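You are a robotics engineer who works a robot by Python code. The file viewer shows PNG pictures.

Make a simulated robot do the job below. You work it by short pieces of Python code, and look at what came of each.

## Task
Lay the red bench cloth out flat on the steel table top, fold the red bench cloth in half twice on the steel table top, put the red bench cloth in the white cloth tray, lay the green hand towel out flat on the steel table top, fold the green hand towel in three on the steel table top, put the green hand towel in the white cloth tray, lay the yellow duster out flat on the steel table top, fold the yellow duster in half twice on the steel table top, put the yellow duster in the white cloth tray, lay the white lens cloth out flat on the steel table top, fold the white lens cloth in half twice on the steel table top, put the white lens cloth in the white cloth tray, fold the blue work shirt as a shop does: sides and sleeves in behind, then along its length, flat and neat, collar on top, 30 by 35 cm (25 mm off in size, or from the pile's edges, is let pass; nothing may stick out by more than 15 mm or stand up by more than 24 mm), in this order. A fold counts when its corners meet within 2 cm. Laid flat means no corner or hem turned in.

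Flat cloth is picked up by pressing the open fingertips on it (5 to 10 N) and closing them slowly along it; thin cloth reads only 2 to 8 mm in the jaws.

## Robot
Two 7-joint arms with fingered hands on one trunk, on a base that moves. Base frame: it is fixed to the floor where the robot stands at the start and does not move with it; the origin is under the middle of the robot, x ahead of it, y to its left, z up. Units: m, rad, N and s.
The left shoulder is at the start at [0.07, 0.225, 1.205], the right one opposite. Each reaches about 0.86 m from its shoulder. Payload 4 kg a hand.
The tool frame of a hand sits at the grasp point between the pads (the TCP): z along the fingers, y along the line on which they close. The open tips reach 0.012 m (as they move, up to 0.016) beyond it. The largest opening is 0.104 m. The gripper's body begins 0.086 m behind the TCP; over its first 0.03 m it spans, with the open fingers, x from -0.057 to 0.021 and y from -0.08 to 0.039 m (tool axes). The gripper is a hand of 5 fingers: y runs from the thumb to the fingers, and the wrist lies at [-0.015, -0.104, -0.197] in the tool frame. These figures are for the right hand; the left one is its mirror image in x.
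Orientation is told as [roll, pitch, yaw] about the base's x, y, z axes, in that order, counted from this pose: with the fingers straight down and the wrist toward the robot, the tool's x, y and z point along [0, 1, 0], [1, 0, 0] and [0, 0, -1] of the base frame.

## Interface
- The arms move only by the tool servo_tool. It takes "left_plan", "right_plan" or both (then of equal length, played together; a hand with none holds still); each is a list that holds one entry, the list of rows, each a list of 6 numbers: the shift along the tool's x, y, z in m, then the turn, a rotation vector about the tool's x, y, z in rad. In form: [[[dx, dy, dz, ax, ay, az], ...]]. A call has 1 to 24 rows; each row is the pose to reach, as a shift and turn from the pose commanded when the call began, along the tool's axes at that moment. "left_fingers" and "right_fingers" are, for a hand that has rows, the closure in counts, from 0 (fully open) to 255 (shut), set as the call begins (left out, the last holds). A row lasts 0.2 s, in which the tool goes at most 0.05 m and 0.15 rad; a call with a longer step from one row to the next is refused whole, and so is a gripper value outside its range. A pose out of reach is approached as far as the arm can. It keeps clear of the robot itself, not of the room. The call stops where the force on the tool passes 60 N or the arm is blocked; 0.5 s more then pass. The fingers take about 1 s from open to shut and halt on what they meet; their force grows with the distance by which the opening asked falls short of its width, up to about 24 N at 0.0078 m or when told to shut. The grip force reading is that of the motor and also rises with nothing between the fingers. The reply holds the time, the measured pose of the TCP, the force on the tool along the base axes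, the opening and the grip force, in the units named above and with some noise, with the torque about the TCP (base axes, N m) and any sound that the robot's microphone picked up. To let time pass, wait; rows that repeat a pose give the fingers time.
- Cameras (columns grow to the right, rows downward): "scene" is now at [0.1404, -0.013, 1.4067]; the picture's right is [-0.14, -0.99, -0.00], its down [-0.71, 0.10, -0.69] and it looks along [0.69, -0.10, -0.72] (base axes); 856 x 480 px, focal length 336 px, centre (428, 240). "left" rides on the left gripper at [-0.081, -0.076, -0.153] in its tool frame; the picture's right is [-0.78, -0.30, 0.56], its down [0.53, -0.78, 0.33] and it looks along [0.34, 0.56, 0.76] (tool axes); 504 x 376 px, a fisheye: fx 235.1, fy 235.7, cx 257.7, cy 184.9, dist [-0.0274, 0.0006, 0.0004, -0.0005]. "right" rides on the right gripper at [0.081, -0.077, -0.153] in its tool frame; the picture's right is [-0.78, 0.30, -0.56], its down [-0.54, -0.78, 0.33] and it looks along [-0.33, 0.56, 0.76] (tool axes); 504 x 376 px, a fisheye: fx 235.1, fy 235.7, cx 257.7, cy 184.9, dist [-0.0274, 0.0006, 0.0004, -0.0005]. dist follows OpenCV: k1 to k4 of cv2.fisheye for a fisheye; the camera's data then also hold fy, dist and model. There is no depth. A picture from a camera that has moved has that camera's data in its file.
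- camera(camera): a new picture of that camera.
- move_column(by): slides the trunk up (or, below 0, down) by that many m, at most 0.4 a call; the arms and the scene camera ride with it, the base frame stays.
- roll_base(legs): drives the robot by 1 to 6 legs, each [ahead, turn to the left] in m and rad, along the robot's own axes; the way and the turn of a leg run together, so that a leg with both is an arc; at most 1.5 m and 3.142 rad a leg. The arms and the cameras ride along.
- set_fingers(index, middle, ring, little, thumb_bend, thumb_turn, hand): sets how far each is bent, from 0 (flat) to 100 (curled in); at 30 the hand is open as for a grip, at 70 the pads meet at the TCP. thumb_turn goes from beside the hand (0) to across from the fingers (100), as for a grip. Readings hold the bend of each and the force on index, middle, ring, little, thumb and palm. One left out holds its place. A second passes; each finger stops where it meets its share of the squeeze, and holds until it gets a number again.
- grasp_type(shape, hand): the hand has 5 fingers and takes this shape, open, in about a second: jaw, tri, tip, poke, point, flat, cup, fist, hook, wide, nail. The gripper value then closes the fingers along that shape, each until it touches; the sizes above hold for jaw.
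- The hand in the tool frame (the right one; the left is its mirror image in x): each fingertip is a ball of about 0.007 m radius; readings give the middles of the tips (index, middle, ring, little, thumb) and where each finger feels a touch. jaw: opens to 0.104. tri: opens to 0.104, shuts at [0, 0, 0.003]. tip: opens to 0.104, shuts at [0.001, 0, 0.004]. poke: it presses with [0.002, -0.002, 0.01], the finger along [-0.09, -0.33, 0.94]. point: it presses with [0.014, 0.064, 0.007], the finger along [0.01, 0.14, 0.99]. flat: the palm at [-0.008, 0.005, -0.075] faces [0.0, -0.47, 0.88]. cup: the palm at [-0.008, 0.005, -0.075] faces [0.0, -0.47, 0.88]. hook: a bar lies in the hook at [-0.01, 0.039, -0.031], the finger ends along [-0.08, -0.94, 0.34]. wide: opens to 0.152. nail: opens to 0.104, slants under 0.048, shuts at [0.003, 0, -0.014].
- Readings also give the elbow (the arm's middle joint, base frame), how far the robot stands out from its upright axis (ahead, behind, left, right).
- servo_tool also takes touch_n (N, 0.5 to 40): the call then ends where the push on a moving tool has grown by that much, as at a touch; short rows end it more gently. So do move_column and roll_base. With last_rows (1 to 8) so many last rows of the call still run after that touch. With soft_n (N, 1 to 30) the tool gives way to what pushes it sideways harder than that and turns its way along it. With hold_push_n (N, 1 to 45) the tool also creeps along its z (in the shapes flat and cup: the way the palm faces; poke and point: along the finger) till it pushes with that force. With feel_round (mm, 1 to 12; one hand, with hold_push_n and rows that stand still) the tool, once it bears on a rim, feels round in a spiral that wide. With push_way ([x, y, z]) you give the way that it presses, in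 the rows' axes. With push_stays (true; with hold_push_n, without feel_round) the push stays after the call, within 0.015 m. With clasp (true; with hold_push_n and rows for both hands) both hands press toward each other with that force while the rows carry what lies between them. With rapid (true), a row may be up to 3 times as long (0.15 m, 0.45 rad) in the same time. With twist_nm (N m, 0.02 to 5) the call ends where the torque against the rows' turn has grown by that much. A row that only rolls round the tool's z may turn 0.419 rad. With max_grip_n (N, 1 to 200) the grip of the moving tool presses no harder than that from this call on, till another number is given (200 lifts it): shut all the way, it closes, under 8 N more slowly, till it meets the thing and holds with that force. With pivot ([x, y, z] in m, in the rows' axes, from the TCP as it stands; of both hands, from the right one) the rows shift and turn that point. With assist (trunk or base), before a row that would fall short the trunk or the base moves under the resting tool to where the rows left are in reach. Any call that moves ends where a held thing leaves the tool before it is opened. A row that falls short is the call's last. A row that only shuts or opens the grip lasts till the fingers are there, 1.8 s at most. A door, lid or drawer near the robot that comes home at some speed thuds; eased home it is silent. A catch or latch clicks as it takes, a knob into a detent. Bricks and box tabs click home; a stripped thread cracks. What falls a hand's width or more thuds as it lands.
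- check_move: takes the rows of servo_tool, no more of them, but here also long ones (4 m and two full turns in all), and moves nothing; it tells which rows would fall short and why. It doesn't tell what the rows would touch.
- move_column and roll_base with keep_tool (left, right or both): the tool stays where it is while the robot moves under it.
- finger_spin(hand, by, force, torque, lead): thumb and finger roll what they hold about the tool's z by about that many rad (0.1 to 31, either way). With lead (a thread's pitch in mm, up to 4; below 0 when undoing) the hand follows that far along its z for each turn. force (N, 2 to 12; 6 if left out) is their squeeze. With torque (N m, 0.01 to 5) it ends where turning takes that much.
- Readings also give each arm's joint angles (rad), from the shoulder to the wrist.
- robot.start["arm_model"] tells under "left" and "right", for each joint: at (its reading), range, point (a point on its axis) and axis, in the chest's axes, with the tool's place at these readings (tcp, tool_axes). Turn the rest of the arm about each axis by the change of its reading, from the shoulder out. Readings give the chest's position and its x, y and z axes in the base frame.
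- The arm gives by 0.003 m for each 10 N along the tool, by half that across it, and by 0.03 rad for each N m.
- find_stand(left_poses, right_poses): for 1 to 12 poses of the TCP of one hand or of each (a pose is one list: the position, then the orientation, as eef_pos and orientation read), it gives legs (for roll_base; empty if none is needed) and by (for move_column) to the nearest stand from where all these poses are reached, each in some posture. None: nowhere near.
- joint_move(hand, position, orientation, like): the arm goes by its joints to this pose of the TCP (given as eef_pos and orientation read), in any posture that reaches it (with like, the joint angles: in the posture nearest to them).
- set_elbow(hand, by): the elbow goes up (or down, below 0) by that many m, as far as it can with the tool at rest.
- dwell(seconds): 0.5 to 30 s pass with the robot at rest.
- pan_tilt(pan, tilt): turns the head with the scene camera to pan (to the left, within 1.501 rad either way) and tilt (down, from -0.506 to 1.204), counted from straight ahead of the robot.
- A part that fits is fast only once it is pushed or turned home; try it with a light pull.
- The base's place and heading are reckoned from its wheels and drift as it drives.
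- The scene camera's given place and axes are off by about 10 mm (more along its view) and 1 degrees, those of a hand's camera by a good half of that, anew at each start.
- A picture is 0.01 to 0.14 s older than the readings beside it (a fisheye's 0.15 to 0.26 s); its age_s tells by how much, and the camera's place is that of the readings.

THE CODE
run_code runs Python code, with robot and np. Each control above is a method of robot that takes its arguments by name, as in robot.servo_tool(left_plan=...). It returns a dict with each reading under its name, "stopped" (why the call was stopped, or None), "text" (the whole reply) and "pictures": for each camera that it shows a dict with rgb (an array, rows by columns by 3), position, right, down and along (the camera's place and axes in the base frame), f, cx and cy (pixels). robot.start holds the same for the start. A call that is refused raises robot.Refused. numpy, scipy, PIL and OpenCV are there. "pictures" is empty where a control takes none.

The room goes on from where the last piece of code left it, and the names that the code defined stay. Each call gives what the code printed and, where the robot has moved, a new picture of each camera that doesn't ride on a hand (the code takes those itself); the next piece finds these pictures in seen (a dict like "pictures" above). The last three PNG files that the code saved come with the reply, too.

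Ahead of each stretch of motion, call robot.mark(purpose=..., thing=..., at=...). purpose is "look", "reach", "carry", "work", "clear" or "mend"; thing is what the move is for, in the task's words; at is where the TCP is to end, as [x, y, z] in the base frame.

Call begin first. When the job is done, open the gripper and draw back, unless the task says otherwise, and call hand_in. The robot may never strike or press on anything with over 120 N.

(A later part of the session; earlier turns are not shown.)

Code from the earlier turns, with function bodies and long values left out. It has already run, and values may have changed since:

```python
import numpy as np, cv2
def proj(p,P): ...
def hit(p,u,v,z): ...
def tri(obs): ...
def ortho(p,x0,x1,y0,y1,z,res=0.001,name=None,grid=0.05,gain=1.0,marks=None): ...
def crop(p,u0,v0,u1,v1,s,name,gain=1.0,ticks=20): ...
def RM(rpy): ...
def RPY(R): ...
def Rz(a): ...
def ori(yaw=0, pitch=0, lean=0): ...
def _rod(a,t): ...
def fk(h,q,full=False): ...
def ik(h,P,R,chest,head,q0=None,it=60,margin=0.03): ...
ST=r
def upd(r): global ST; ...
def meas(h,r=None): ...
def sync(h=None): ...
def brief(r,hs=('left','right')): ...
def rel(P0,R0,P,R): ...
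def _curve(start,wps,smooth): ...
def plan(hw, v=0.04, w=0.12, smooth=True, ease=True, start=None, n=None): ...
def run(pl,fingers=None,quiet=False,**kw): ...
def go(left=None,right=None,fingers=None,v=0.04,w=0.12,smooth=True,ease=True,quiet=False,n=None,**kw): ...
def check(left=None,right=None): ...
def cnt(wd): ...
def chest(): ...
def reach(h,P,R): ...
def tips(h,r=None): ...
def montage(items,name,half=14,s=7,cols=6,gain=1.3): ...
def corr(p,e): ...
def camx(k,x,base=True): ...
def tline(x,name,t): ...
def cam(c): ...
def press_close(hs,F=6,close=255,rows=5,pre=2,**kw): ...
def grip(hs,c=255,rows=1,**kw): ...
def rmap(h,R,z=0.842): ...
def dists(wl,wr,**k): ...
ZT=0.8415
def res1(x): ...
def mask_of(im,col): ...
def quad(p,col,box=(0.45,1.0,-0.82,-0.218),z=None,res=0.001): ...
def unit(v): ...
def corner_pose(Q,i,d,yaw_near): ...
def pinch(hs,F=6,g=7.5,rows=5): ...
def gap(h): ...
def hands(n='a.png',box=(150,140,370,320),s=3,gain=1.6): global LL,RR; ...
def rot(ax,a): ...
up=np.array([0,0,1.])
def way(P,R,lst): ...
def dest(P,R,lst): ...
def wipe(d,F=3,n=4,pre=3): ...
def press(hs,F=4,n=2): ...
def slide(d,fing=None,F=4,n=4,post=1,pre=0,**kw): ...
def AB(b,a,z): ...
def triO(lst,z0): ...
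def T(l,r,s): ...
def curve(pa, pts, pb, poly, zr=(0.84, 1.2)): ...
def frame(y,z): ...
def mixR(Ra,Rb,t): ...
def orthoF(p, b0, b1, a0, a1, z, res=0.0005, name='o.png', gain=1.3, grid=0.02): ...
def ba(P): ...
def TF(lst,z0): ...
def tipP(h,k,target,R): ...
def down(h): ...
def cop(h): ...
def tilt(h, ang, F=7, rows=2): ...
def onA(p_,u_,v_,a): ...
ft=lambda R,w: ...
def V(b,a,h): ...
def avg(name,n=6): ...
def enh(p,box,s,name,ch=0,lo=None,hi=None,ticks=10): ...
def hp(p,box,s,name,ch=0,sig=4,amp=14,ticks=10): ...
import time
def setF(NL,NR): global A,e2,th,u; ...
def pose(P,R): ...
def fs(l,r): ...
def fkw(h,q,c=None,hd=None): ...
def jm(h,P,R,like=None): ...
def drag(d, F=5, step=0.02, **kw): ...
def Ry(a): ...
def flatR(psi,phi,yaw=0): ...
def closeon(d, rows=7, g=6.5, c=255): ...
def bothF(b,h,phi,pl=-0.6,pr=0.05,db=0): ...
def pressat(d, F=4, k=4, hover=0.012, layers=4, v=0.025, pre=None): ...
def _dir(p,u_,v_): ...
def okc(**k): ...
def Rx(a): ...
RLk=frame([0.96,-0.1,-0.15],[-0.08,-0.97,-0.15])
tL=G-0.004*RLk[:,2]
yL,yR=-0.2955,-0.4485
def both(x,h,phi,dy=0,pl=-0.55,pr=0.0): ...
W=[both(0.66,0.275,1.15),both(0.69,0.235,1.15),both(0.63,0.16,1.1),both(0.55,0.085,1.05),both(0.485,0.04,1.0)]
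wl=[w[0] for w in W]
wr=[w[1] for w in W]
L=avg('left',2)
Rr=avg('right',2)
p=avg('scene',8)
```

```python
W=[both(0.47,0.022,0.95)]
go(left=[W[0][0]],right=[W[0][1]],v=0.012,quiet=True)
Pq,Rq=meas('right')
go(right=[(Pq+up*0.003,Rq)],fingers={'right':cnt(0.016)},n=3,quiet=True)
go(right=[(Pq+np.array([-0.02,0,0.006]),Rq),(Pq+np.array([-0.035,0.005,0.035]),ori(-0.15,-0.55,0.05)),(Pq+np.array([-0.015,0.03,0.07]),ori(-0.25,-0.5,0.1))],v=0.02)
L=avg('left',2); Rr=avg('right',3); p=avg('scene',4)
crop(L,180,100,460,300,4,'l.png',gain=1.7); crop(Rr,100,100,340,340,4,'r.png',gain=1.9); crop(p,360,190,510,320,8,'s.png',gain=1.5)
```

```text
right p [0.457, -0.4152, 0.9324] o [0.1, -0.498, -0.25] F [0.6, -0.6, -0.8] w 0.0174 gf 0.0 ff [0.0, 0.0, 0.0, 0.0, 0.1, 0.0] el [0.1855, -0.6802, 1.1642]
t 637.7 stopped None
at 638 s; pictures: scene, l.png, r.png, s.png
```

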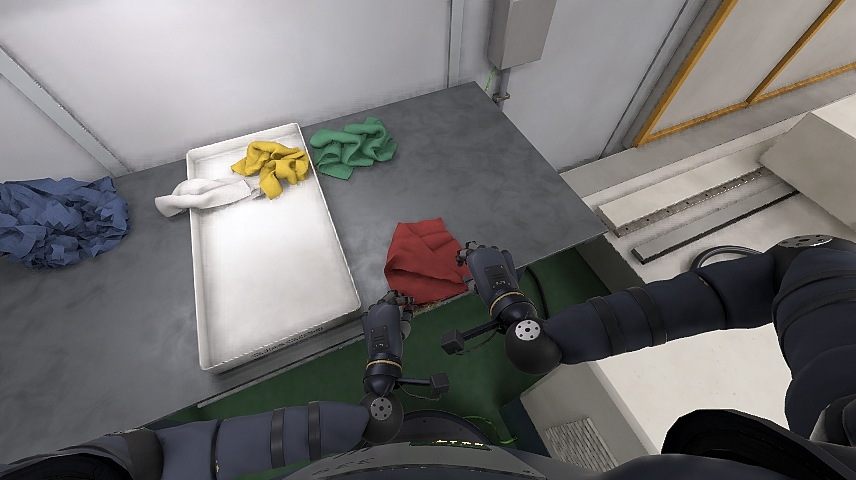

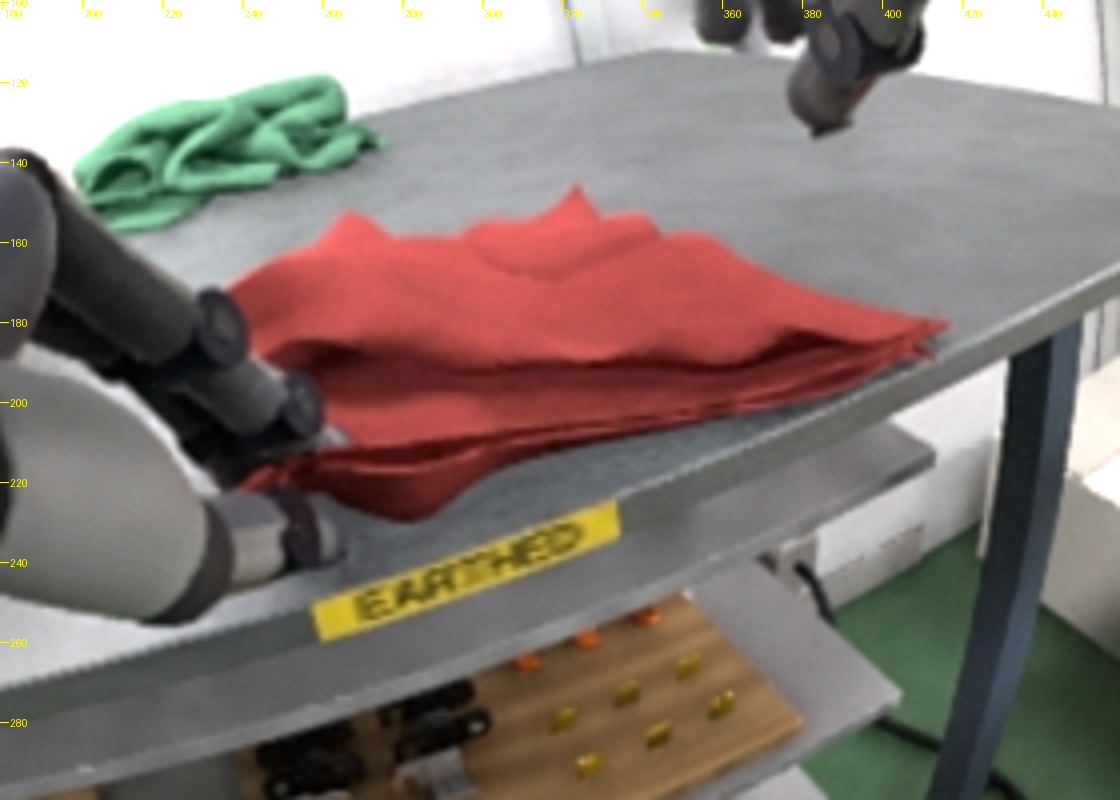

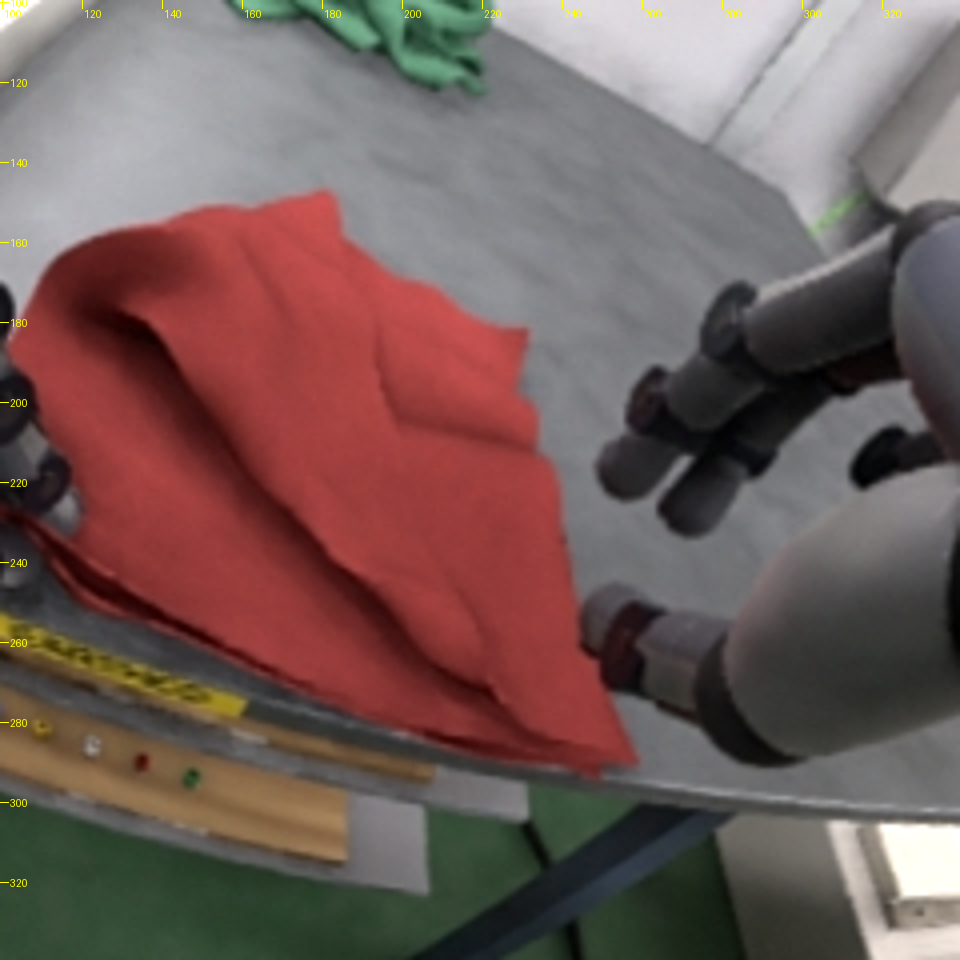

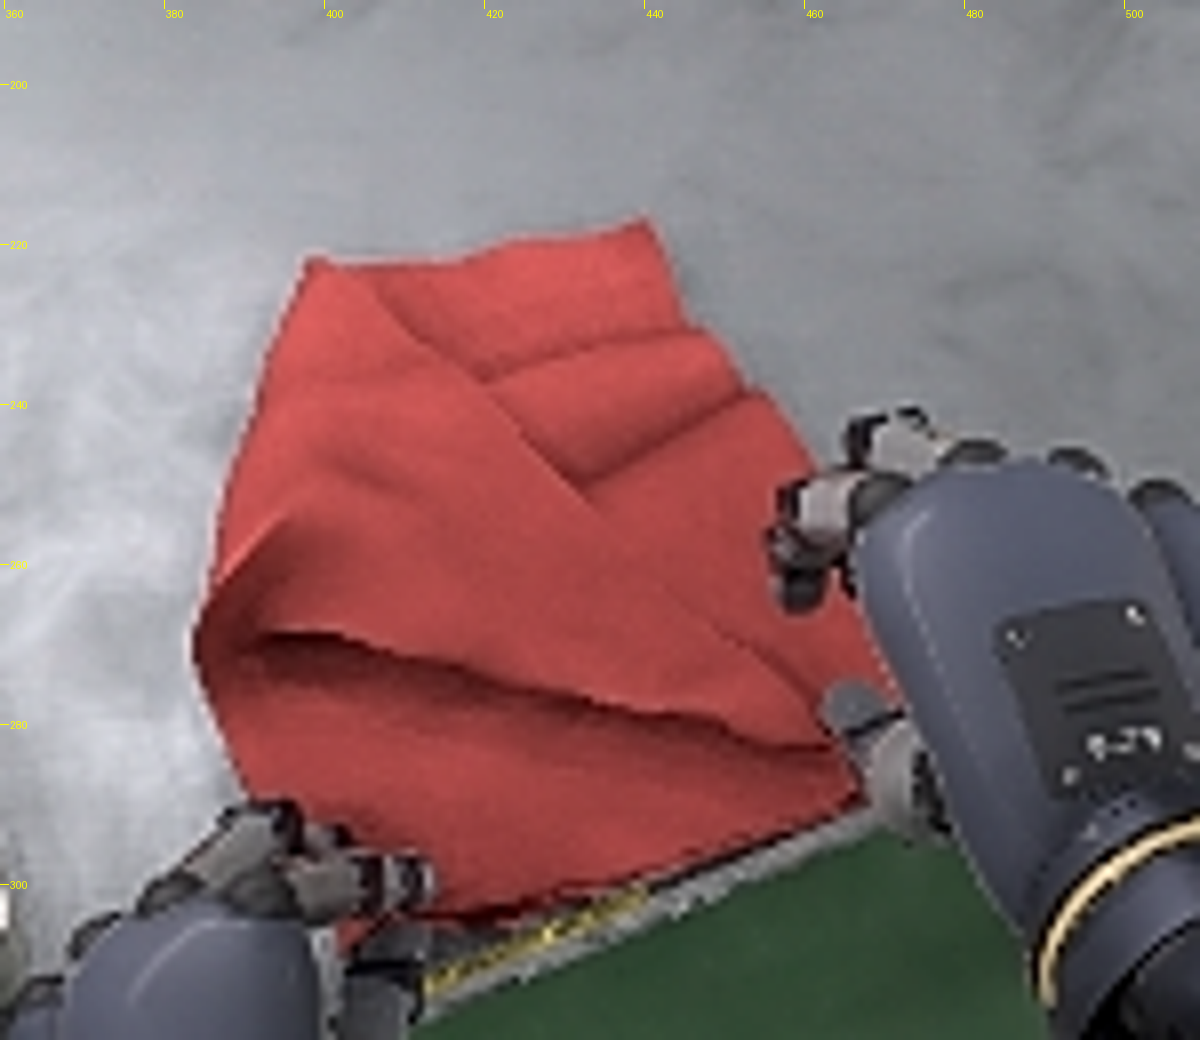

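```python
print('tip',tri([(L,397,186),(Rr,235,284)]))
sp=curve(Rr,[(228,279),(222,272),(212,267),(203,260),(195,249),(182,238),(165,219),(140,181)],L,[(397,186),(385,183),(376,182),(362,188),(350,191),(330,190),(300,191),(280,189),(264,185)]); print(sp)
print('far edge',[hit(Rr,*x,ZT+0.008).round(3) for x in((222,268),(219,256),(212,238),(199,203))])
print('base edge',[hit(Rr,*x,ZT+0.003).round(3) for x in((258,290),(235,287),(205,281))])
hp(Rr,(170,220,270,300),10,'r.png',amp=14)
```

```text
tip (array([ 0.4599, -0.4414,  0.8482]), [0.0031, 0.0031])
[[ 0.461 -0.426  0.857  0.   ]
 [ 0.469 -0.42   0.855  0.   ]
 [ 0.476 -0.411  0.851  0.   ]
 [ 0.485 -0.403  0.847  0.   ]
 [ 0.499 -0.394  0.845  0.   ]
 [ 0.506 -0.377  0.848  0.   ]
 [ 0.526 -0.354  0.848  0.   ]
 [ 0.559 -0.32   0.855  0.014]]
far edge [array([ 0.479, -0.424,  0.85 ]), array([ 0.495, -0.422,  0.85 ]), array([ 0.519, -0.414,  0.85 ]), array([ 0.573, -0.397,  0.85 ])]
base edge [array([ 0.461, -0.472,  0.844]), array([ 0.46 , -0.441,  0.844]), array([ 0.46 , -0.405,  0.844])]
at 638 s; pictures: r.png
```

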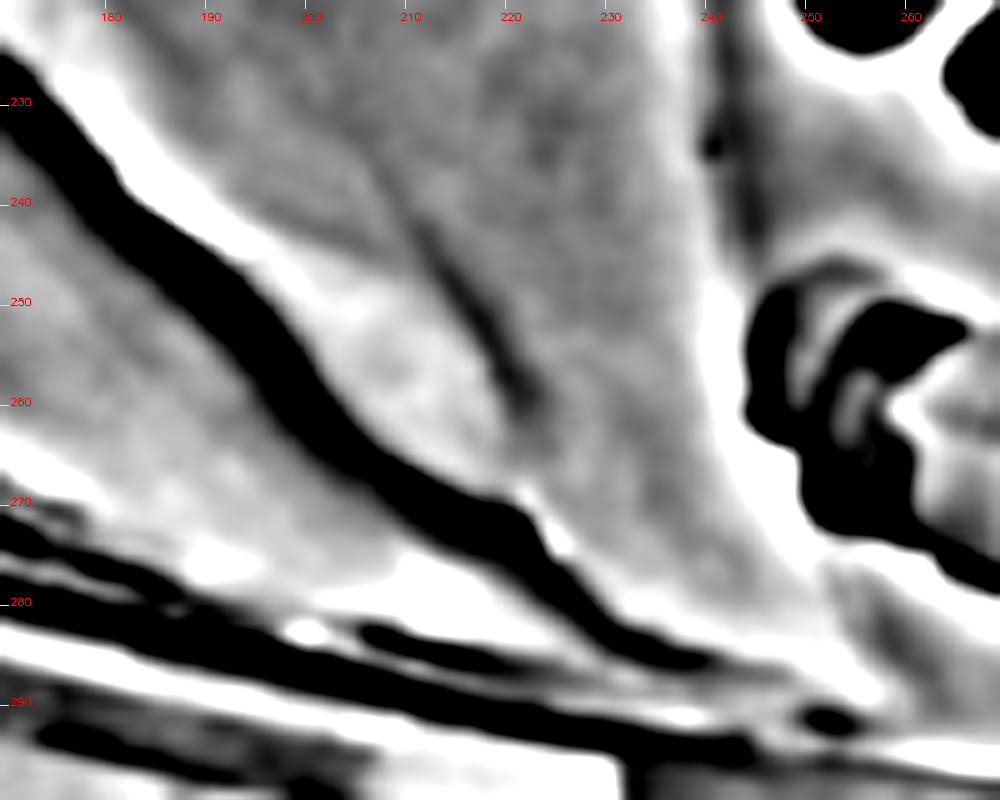

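```python
Rg=ori(-0.8,-0.03,0.1); G=np.array([0.490,-0.409,0.8575])
wr=[(G+np.array([-0.01,0,0.04]),mixR(meas('right')[1],Rg,0.8)),(G+up*0.012,Rg)]
if okc(right=wr+[(G,Rg)]):
    robot.mark(purpose='mend',thing='red bench cloth',at=list(G))
    go(right=wr,v=0.02,fingers={'right':cnt(0.03)},quiet=True)
    go(right=[(G-up*0.003,Rg)],v=0.004,touch_n=1.5); sync('right'); print(tips('right'))
else: check(right=wr)
hands('h.png',box=(180,130,440,320),s=3,gain=1.9)
```

```text
right p [0.4906, -0.4083, 0.8534] o [0.1, -0.031, -0.802] F [-0.3, -0.4, 1.5] w 0.0305 gf 0.1 ff [0.0, 0.1, 0.1, 0.0, 0.1, 0.0] el [0.2414, -0.6161, 1.1164]
t 642.1 stopped stopped in row 6 (right hand): the force on the tool changed by as much as was asked; the commanded pose now lies on the row's line, as far along as the tool got 
[[ 0.5124 -0.4184  0.851 ]
 [ 0.5007 -0.4293  0.8491]
 [ 0.4622 -0.4228  0.9068]
 [ 0.453  -0.4306  0.9114]
 [ 0.4742 -0.3913  0.8495]]
at 642 s; pictures: scene, h.png
```

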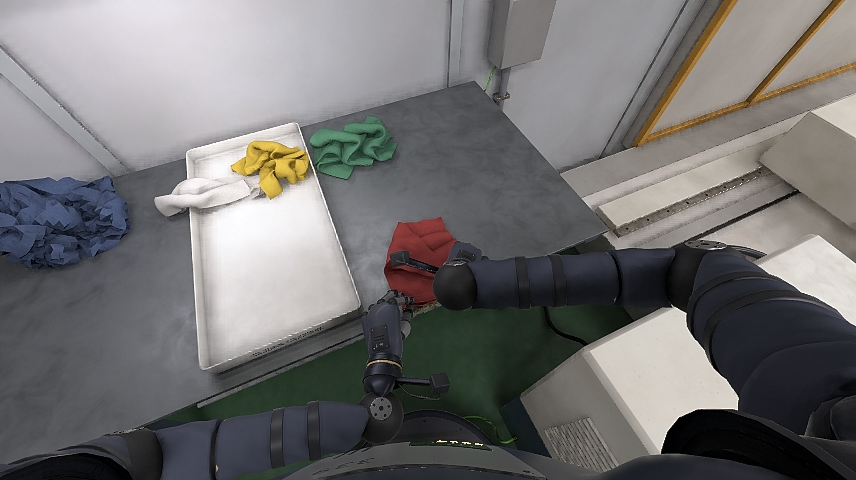

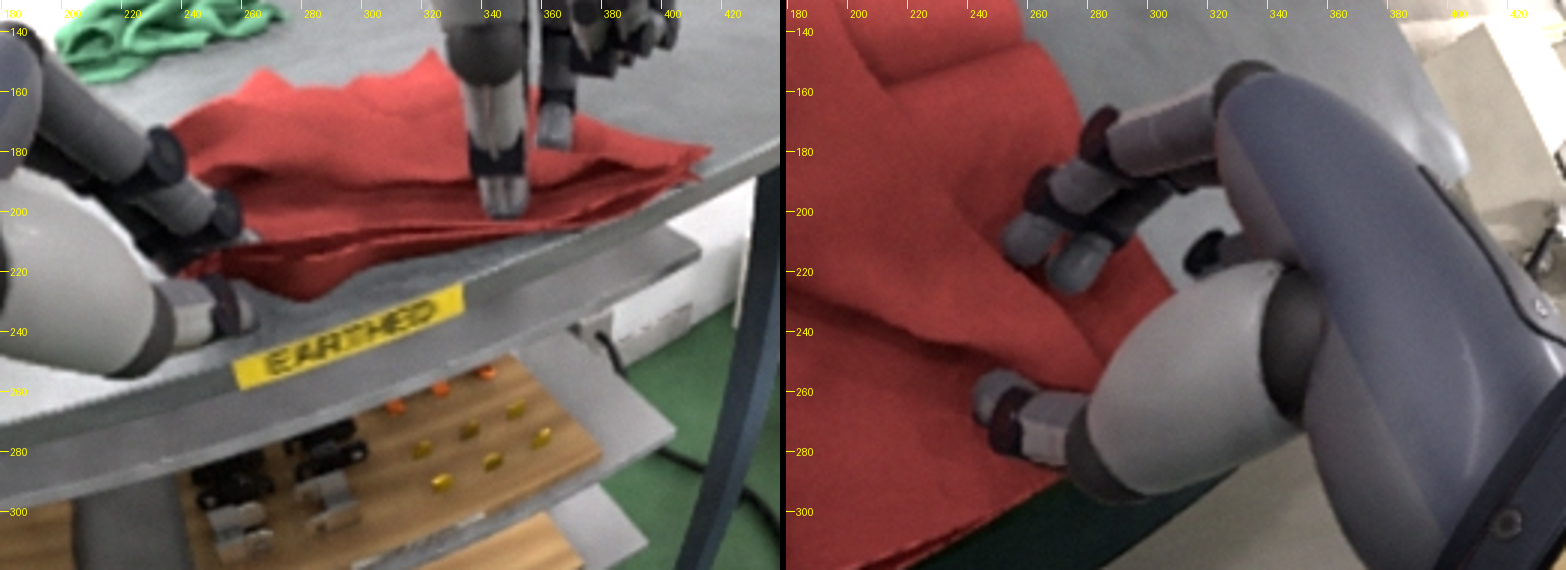

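```python
Pq,Rq=meas('right')
go(right=[(Pq+up*0.0018,Rq)],n=1,quiet=True)
closeon({'right':[Pq+up*0.0018]},rows=7,g=6.5)
go(right=[(Pq+np.array([0.025,0.012,0.05]),Rz(0.2)@Rq)],v=0.015); print(gap('right'))
hands('h.png',box=(180,80,440,320),s=3,gain=1.9)
```

```text
right p [0.4891, -0.4094, 0.856] o [0.1, -0.031, -0.802] F [-0.1, -0.6, 1.8] w 0.0002 gf 6.8 ff [0.0, 0.0, 0.1, 0.0, 0.0, 0.1] el [0.2436, -0.6172, 1.1179]
t 644.4 stopped None 
right gap [0.0168, 0.0159]
right p [0.5172, -0.3942, 0.905] o [0.096, -0.034, -0.605] F [-0.4, -0.6, 0.5] w 0.0002 gf 6.1 ff [0.0, 0.0, 0.0, 0.0, 0.1, 0.0] el [0.256, -0.6282, 1.1461]
t 646.1 stopped None 
[0.0168, 0.0159]
at 646 s; pictures: scene, h.png
```

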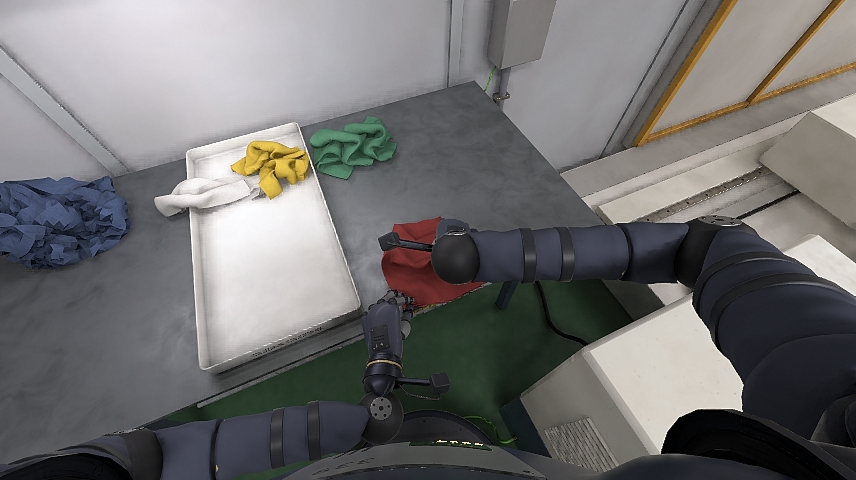

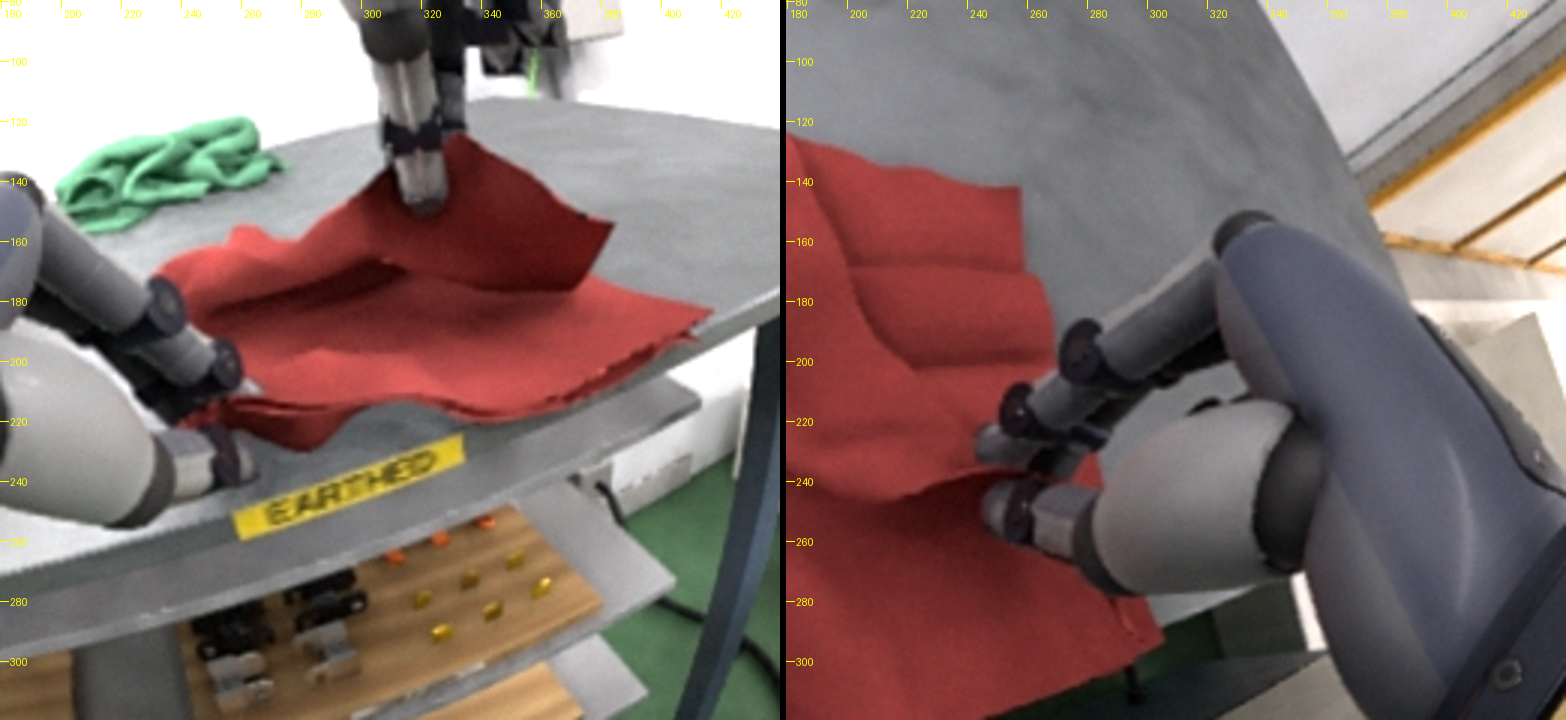

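```python
Pq,Rq=meas('right')
wr=[(np.array([0.56,-0.365,0.955]),ori(-0.1,-0.05,0.1)),(np.array([0.60,-0.33,0.965]),ori(0.4,-0.05,0.05)),(np.array([0.63,-0.30,0.95]),ori(0.85,-0.05,0.0))]
if okc(right=wr): go(right=wr,v=0.02)
else: check(right=wr)
print(gap('right'),ST['left_force'])
L=avg('left',2); Rr=avg('right',3); p=avg('scene',4)
crop(L,160,60,440,280,4,'l.png',gain=1.7); crop(Rr,40,140,380,376,3,'r.png',gain=1.9); crop(p,340,160,510,320,7,'s.png',gain=1.5)
```

```text
right p [0.6329, -0.2987, 0.9506] o [-0.001, -0.054, 0.848] F [0.3, 0.2, 0.5] w 0.0002 gf 6.7 ff [0.0, 0.0, 0.0, 0.0, 0.0, 0.0] el [0.3526, -0.5897, 1.2507]
t 649.8 stopped None 
[0.0166, 0.0154] [0.1, 0.1, 1.3]
at 650 s; pictures: scene, l.png, r.png, s.png
```

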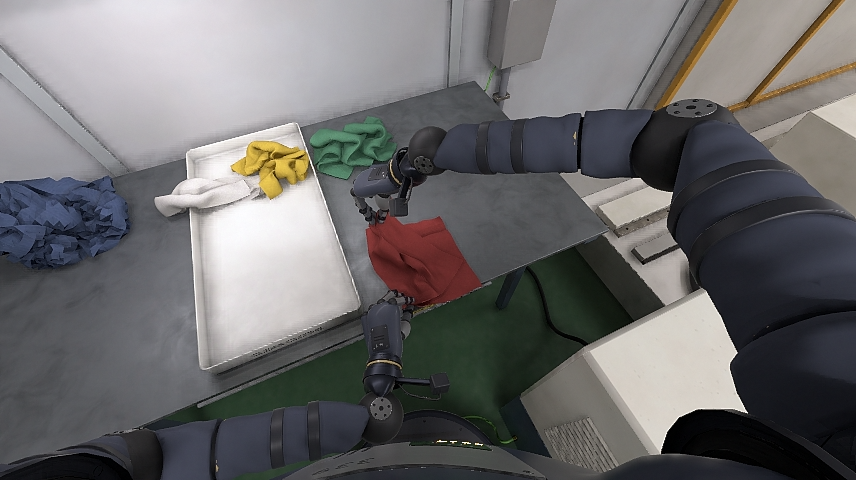

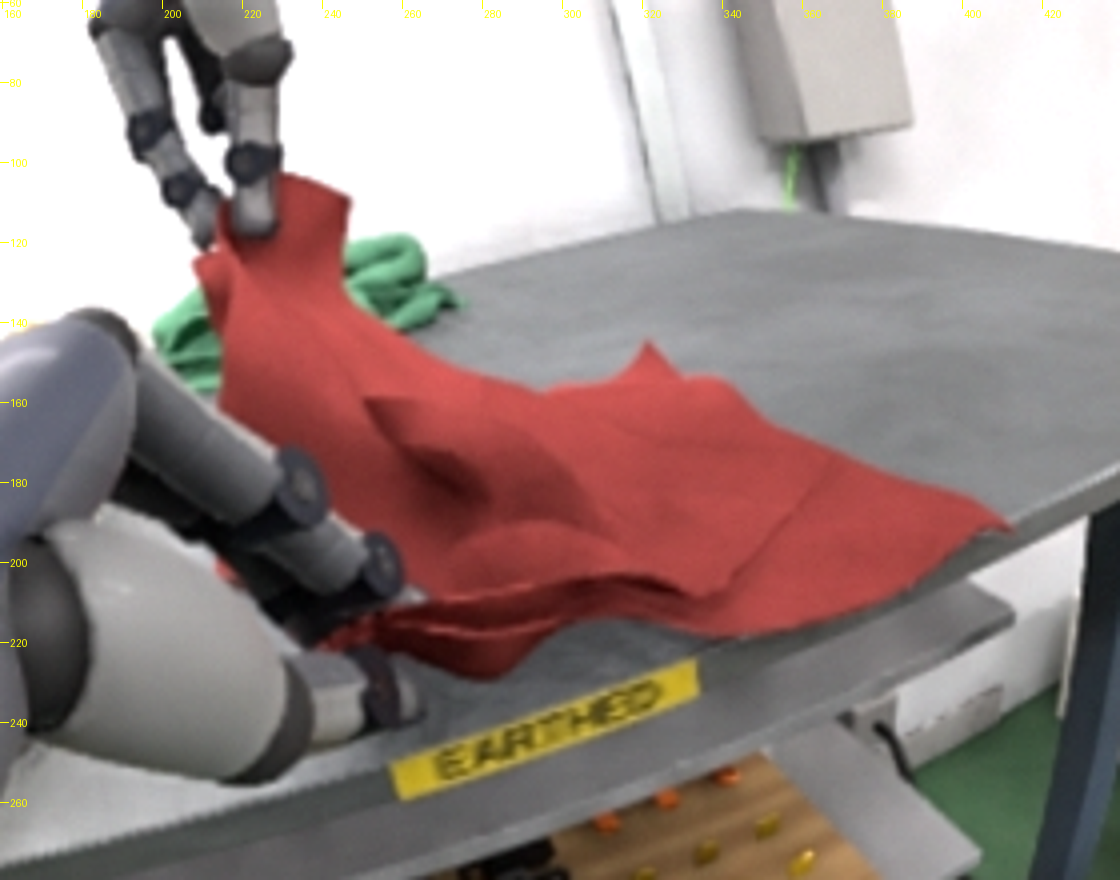

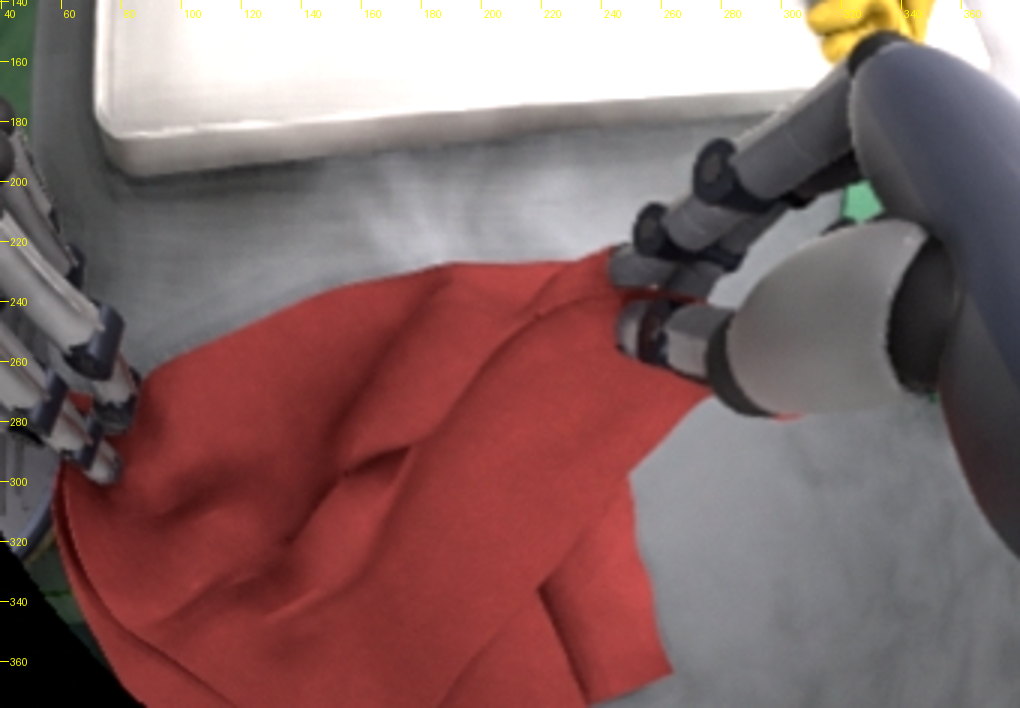

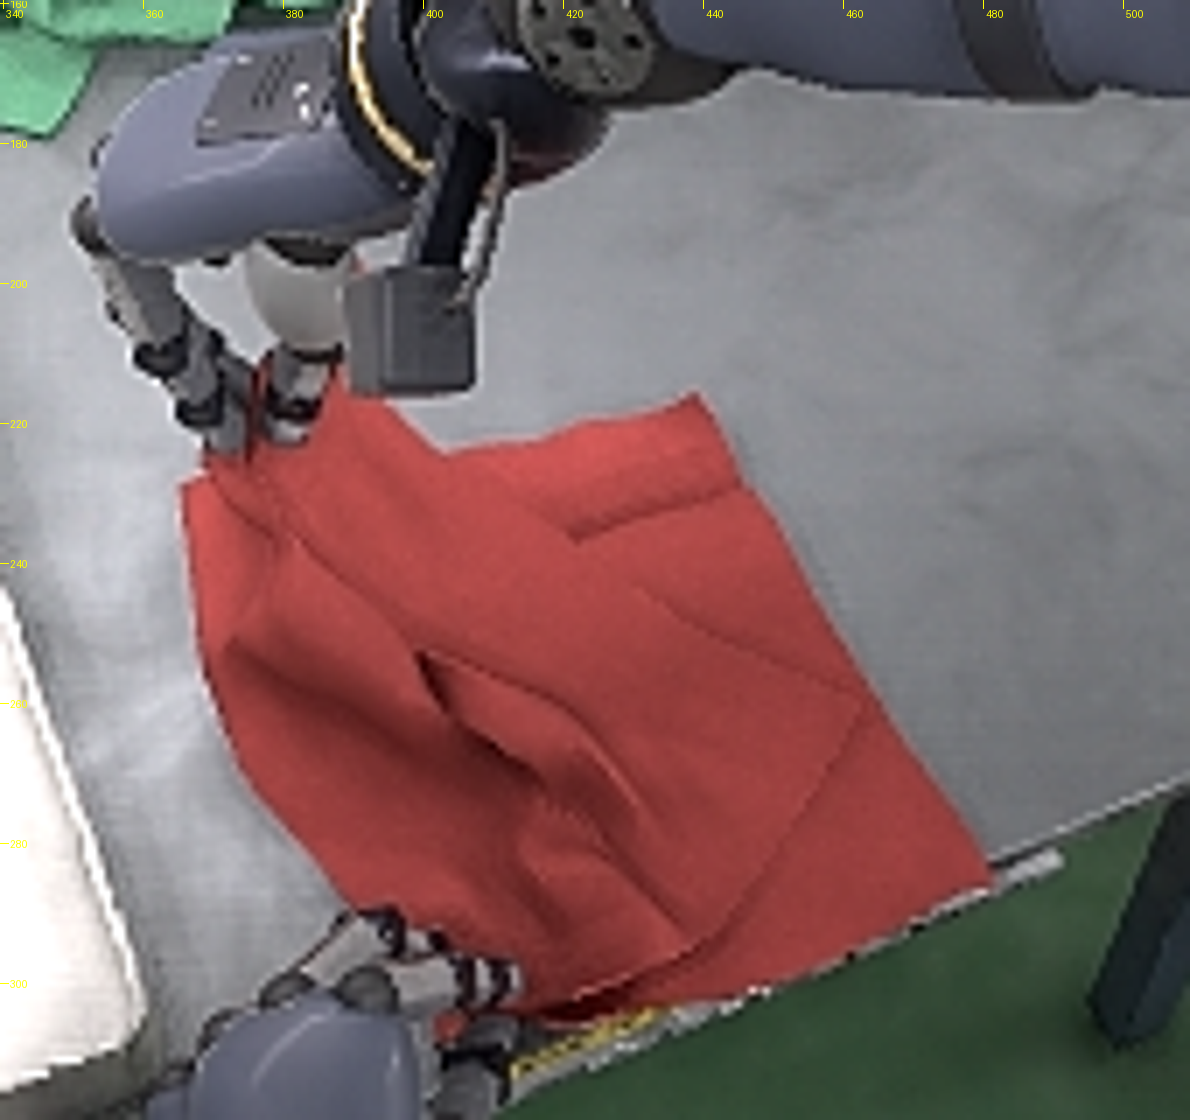

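```python
Bf,res=tri([(L,321.5,144.5),(p,439,215.5),(Rr,263.5,363.5)]); print(Bf,res)
print(curve(Rr,[(257,345),(255,330),(251,315),(245,369),(236,374)],L,[(295,158),(315,154),(321.5,144.5),(330,154),(341,154),(350,164)]))
print(hit(p,420,221,ZT+0.003),hit(p,446,229,ZT+0.005))
Pl,Rl=meas('left'); Pq,Rq=meas('right')
robot.mark(purpose='mend',thing='red bench cloth',at=list(Bf))
go(left=[(Pl+up*0.003,Rl)],right=[(np.array([0.635,-0.285,0.90]),Rq)],fingers={'left':cnt(0.016)},v=0.015,quiet=True)
grip(['right'],cnt(0.03),rows=2)
Rg=ori(-0.9,-0.15,-0.05)
wl=[(Pl+np.array([-0.025,0.005,0.008]),Rl),(Pl+np.array([-0.03,0.01,0.05]),Rl),(np.array([0.50,-0.31,0.95]),mixR(Rl,Rg,0.5)),(Bf+np.array([-0.03,0.03,0.06]),Rg)]
wr=[(np.array([0.64,-0.285,0.95]),Rq),(np.array([0.63,-0.40,1.02]),ori(0.7,-0.3,0.2)),(np.array([0.59,-0.54,1.05]),ori(0.5,-0.4,0.5)),(np.array([0.56,-0.66,1.05]),ori(0.4,-0.4,0.8))]
if okc(left=wl,right=wr):
    go(left=wl,right=wr,v=0.035,fingers={'left':cnt(0.04),'right':cnt(0.04)})
else: check(left=wl,right=wr)
L=avg('left',2); Rr=avg('right',3); p=avg('scene',2)
crop(L,180,130,420,370,4,'l.png',gain=1.7); crop(Rr,100,180,400,376,4,'r.png',gain=1.9)
```

```text
[ 0.6429 -0.4494  0.8603] [0.0012, 0.0006, 0.0014]
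[[ 0.652 -0.43   0.845  0.   ]
 [ 0.658 -0.409  0.845  0.   ]
 [ 0.659 -0.395  0.844  0.014]
 [ 0.623 -0.452  0.846  0.   ]
 [ 0.608 -0.45   0.85   0.   ]]
[ 0.6584 -0.4058  0.8445] [ 0.6098 -0.4521  0.8465]
right p [0.6359, -0.2835, 0.8997] o [-0.001, -0.054, 0.848] F [0.2, -1.6, 0.2] w 0.0299 gf 0.0 ff [0.1, 0.0, 0.0, 0.0, 0.1, 0.1] el [0.3586, -0.5656, 1.2192]
t 653.5 stopped None 
left p [0.6157, -0.4163, 0.9207] o [-0.047, -0.153, -0.902] F [0.2, -0.4, -1.1] w 0.0405 gf 0.1 ff [0.0, 0.1, 0.0, 0.1, 0.0, 0.0] el [0.5273, 0.0094, 1.1526]
right p [0.5604, -0.6578, 1.0512] o [0.801, -0.399, 0.404] F [-0.8, -1.0, 0.0] w 0.0387 gf 0.0 ff [0.0, 0.0, 0.1, 0.0, 0.1, 0.1] el [0.2529, -0.6667, 1.2045]
t 657.6 stopped None
at 658 s; pictures: scene, l.png, r.png
```

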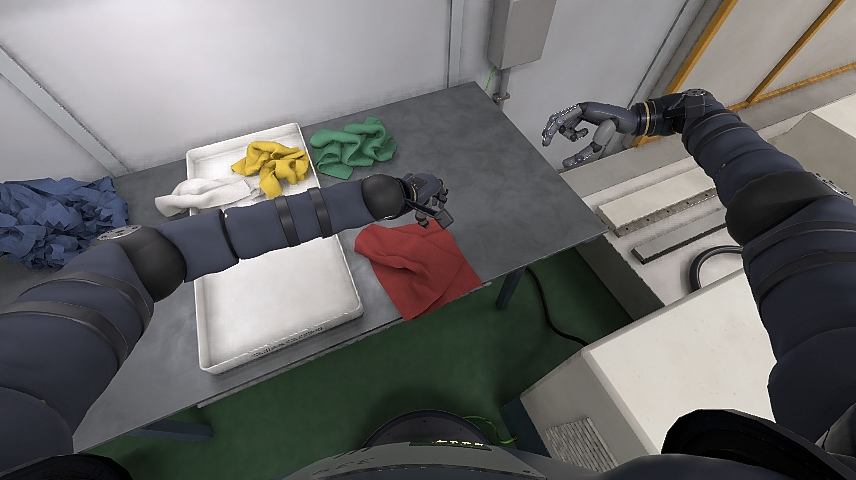

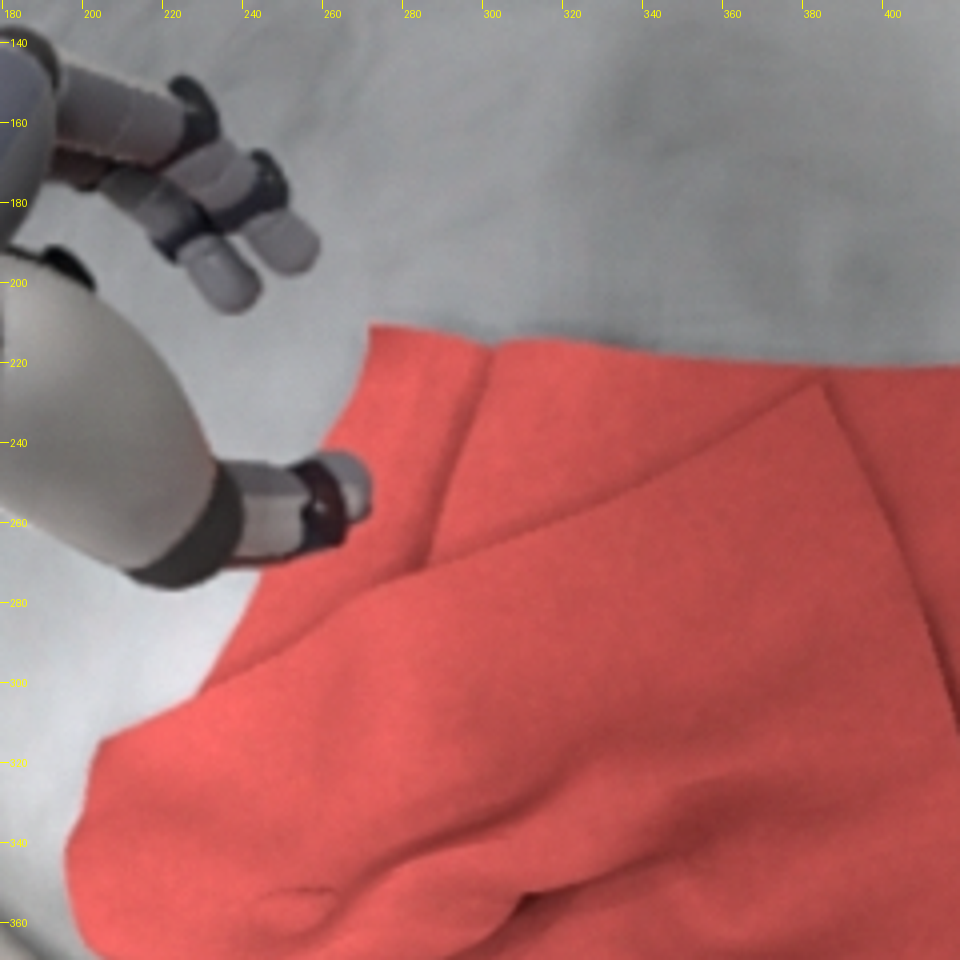

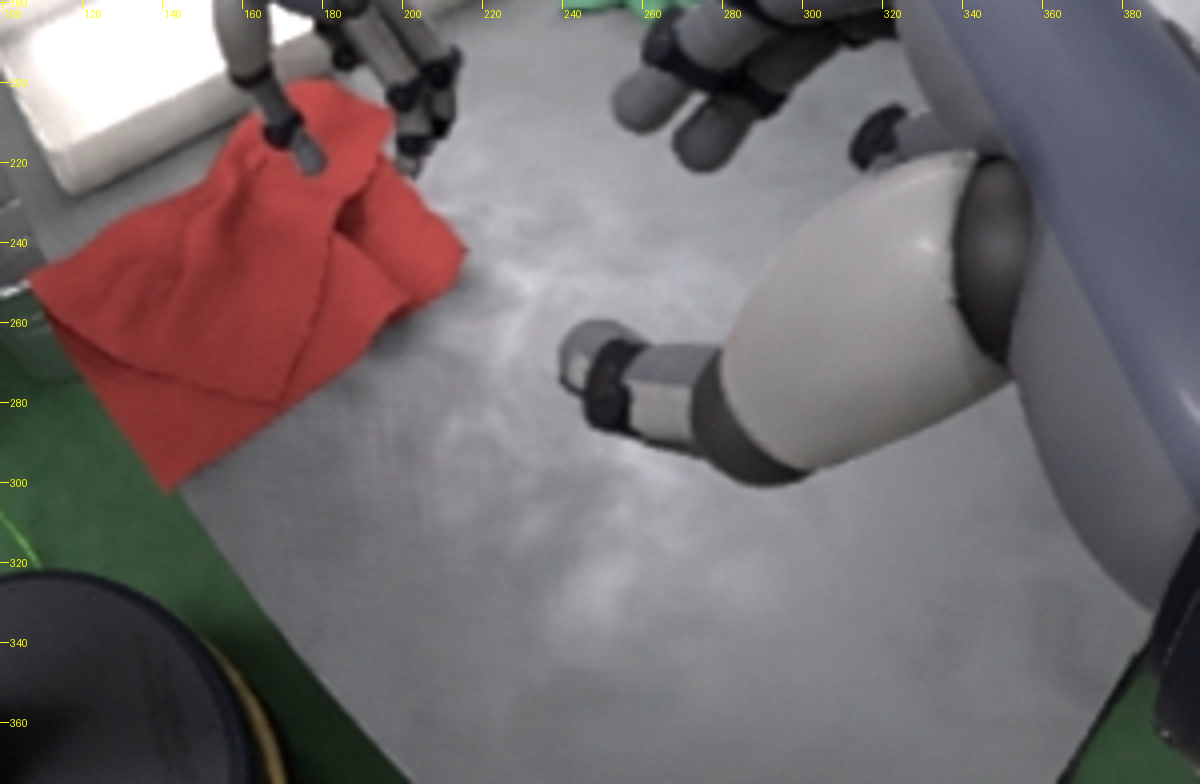

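```python
Bf,res=tri([(L,272,210.5),(Rr,216,243)]); print(Bf,res)
Rg=ori(-0.91,-0.02,0.0); dg=np.array([-0.61,0.79,0])
T0=Bf+0.023*dg; T0[2]=ZT+0.0085
t=tipP('left',4,T0,Rg); print(t)
go(left=[(t+up*0.025,Rg),(t+up*0.004,Rg)],v=0.02,quiet=True); press(['left'],2.5,n=3); print(tips('left'),cop('left'))
hands('h0.png',box=(150,170,330,310),s=4,gain=1.9)
```

```text
[ 0.6421 -0.4492  0.858 ] [0.0023, 0.0023]
[ 0.6459 -0.4531  0.8541]
press [(0.8564, 0.9, [0.0, 0.0, 0.0, 0.0, 0.0, 0.0])]
press [(0.8538, 1.7, [0.0, 0.0, 0.1, 0.1, 0.0, 0.0])]
[[ 0.6582 -0.48    0.8502]
 [ 0.6727 -0.469   0.8505]
 [ 0.6644 -0.4305  0.9081]
 [ 0.6705 -0.4221  0.9143]
 [ 0.6312 -0.4306  0.8496]] -0.011211696490516542
at 661 s; pictures: scene, h0.png
```

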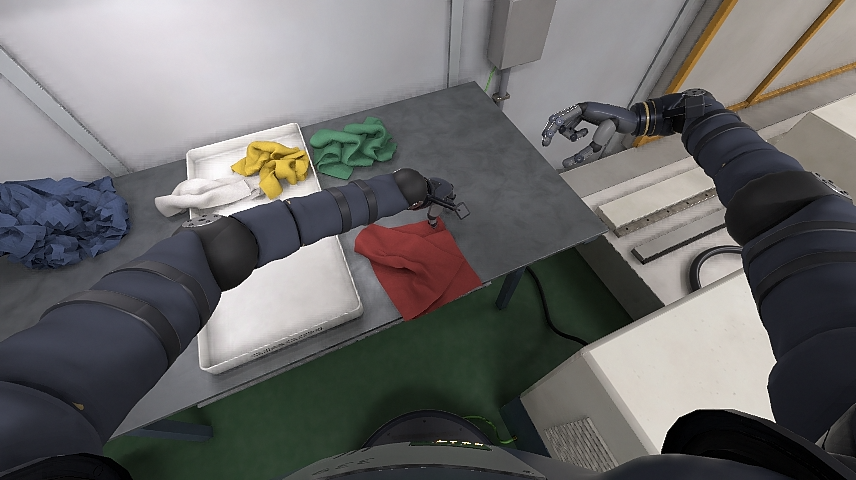

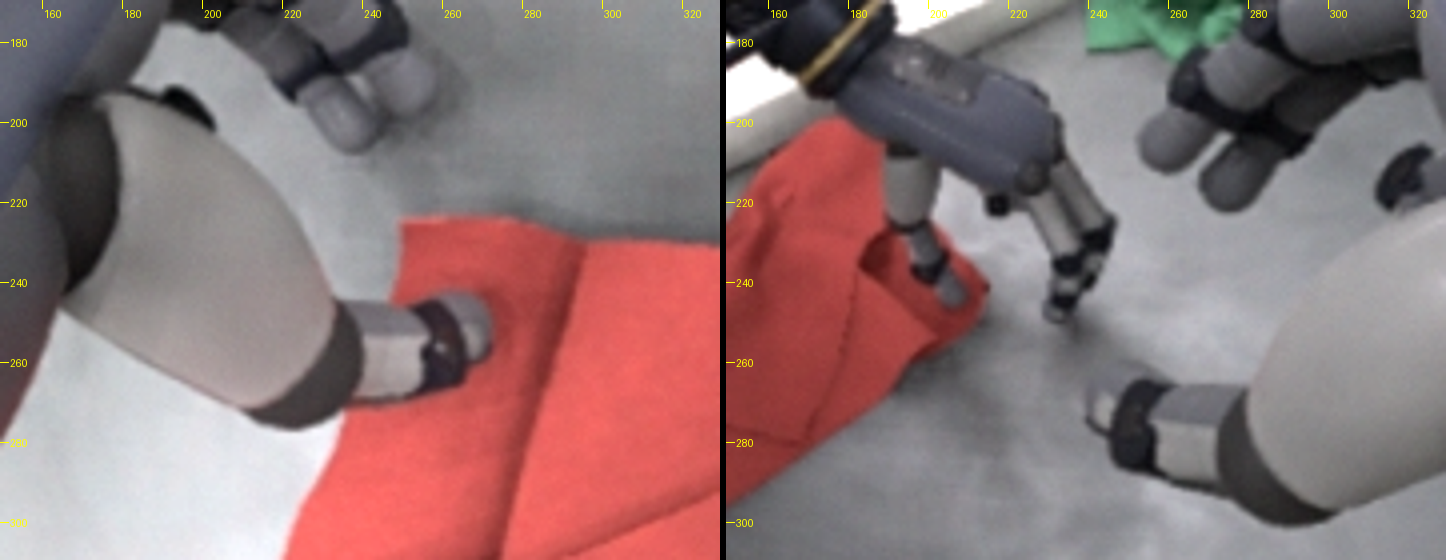

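```python
Pl,Rl=meas('left')
slide({'left':-0.02*Rl[:,1]},{'left':255},F=2,n=6,post=2,max_grip_n=6.5); print(gap('left'))
Pl,Rl=meas('left')
wl=[(Pl+np.array([-0.02,0.02,0.06]),Rl),(np.array([0.60,-0.38,1.05]),ori(-0.6,-0.2,-0.05)),(np.array([0.60,-0.34,1.22]),ori(-0.35,-0.4,-0.1))]
if max(gap('left'))>0.0135 and okc(left=wl):
    robot.mark(purpose='work',thing='red bench cloth',at=list(wl[-1][0]))
    go(left=wl,v=0.035); time.sleep(1.5)
print(gap('left'))
L=avg('left',2); Rr=avg('right',2); p=avg('scene',2)
crop(L,180,150,480,376,3,'l.png',gain=1.7); crop(Rr,20,20,300,300,4,'r.png',gain=1.9); crop(p,320,80,520,320,4,'s.png',gain=1.5)
```

```text
left p [0.637, -0.4377, 0.8535] o [-0.001, -0.024, -0.907] F [1.4, -1.2, 4.1] w 0.0001 gf 0.0 ff [0.0, 0.3, 0.1, 0.1, 0.1, 0.1] el [0.5114, -0.055, 1.1435]
t 663.4 stopped None 
[0.0194, 0.0162]
left p [0.5977, -0.34, 1.2179] o [-0.097, -0.398, -0.352] F [-0.3, 0.0, 0.1] w 0.0001 gf 7.3 ff [0.0, 0.1, 0.1, 0.0, 0.0, 0.1] el [0.5652, 0.0125, 1.2421]
t 667.0 stopped None 
[0.0155, 0.017]
at 671 s; pictures: scene, l.png, r.png, s.png
```

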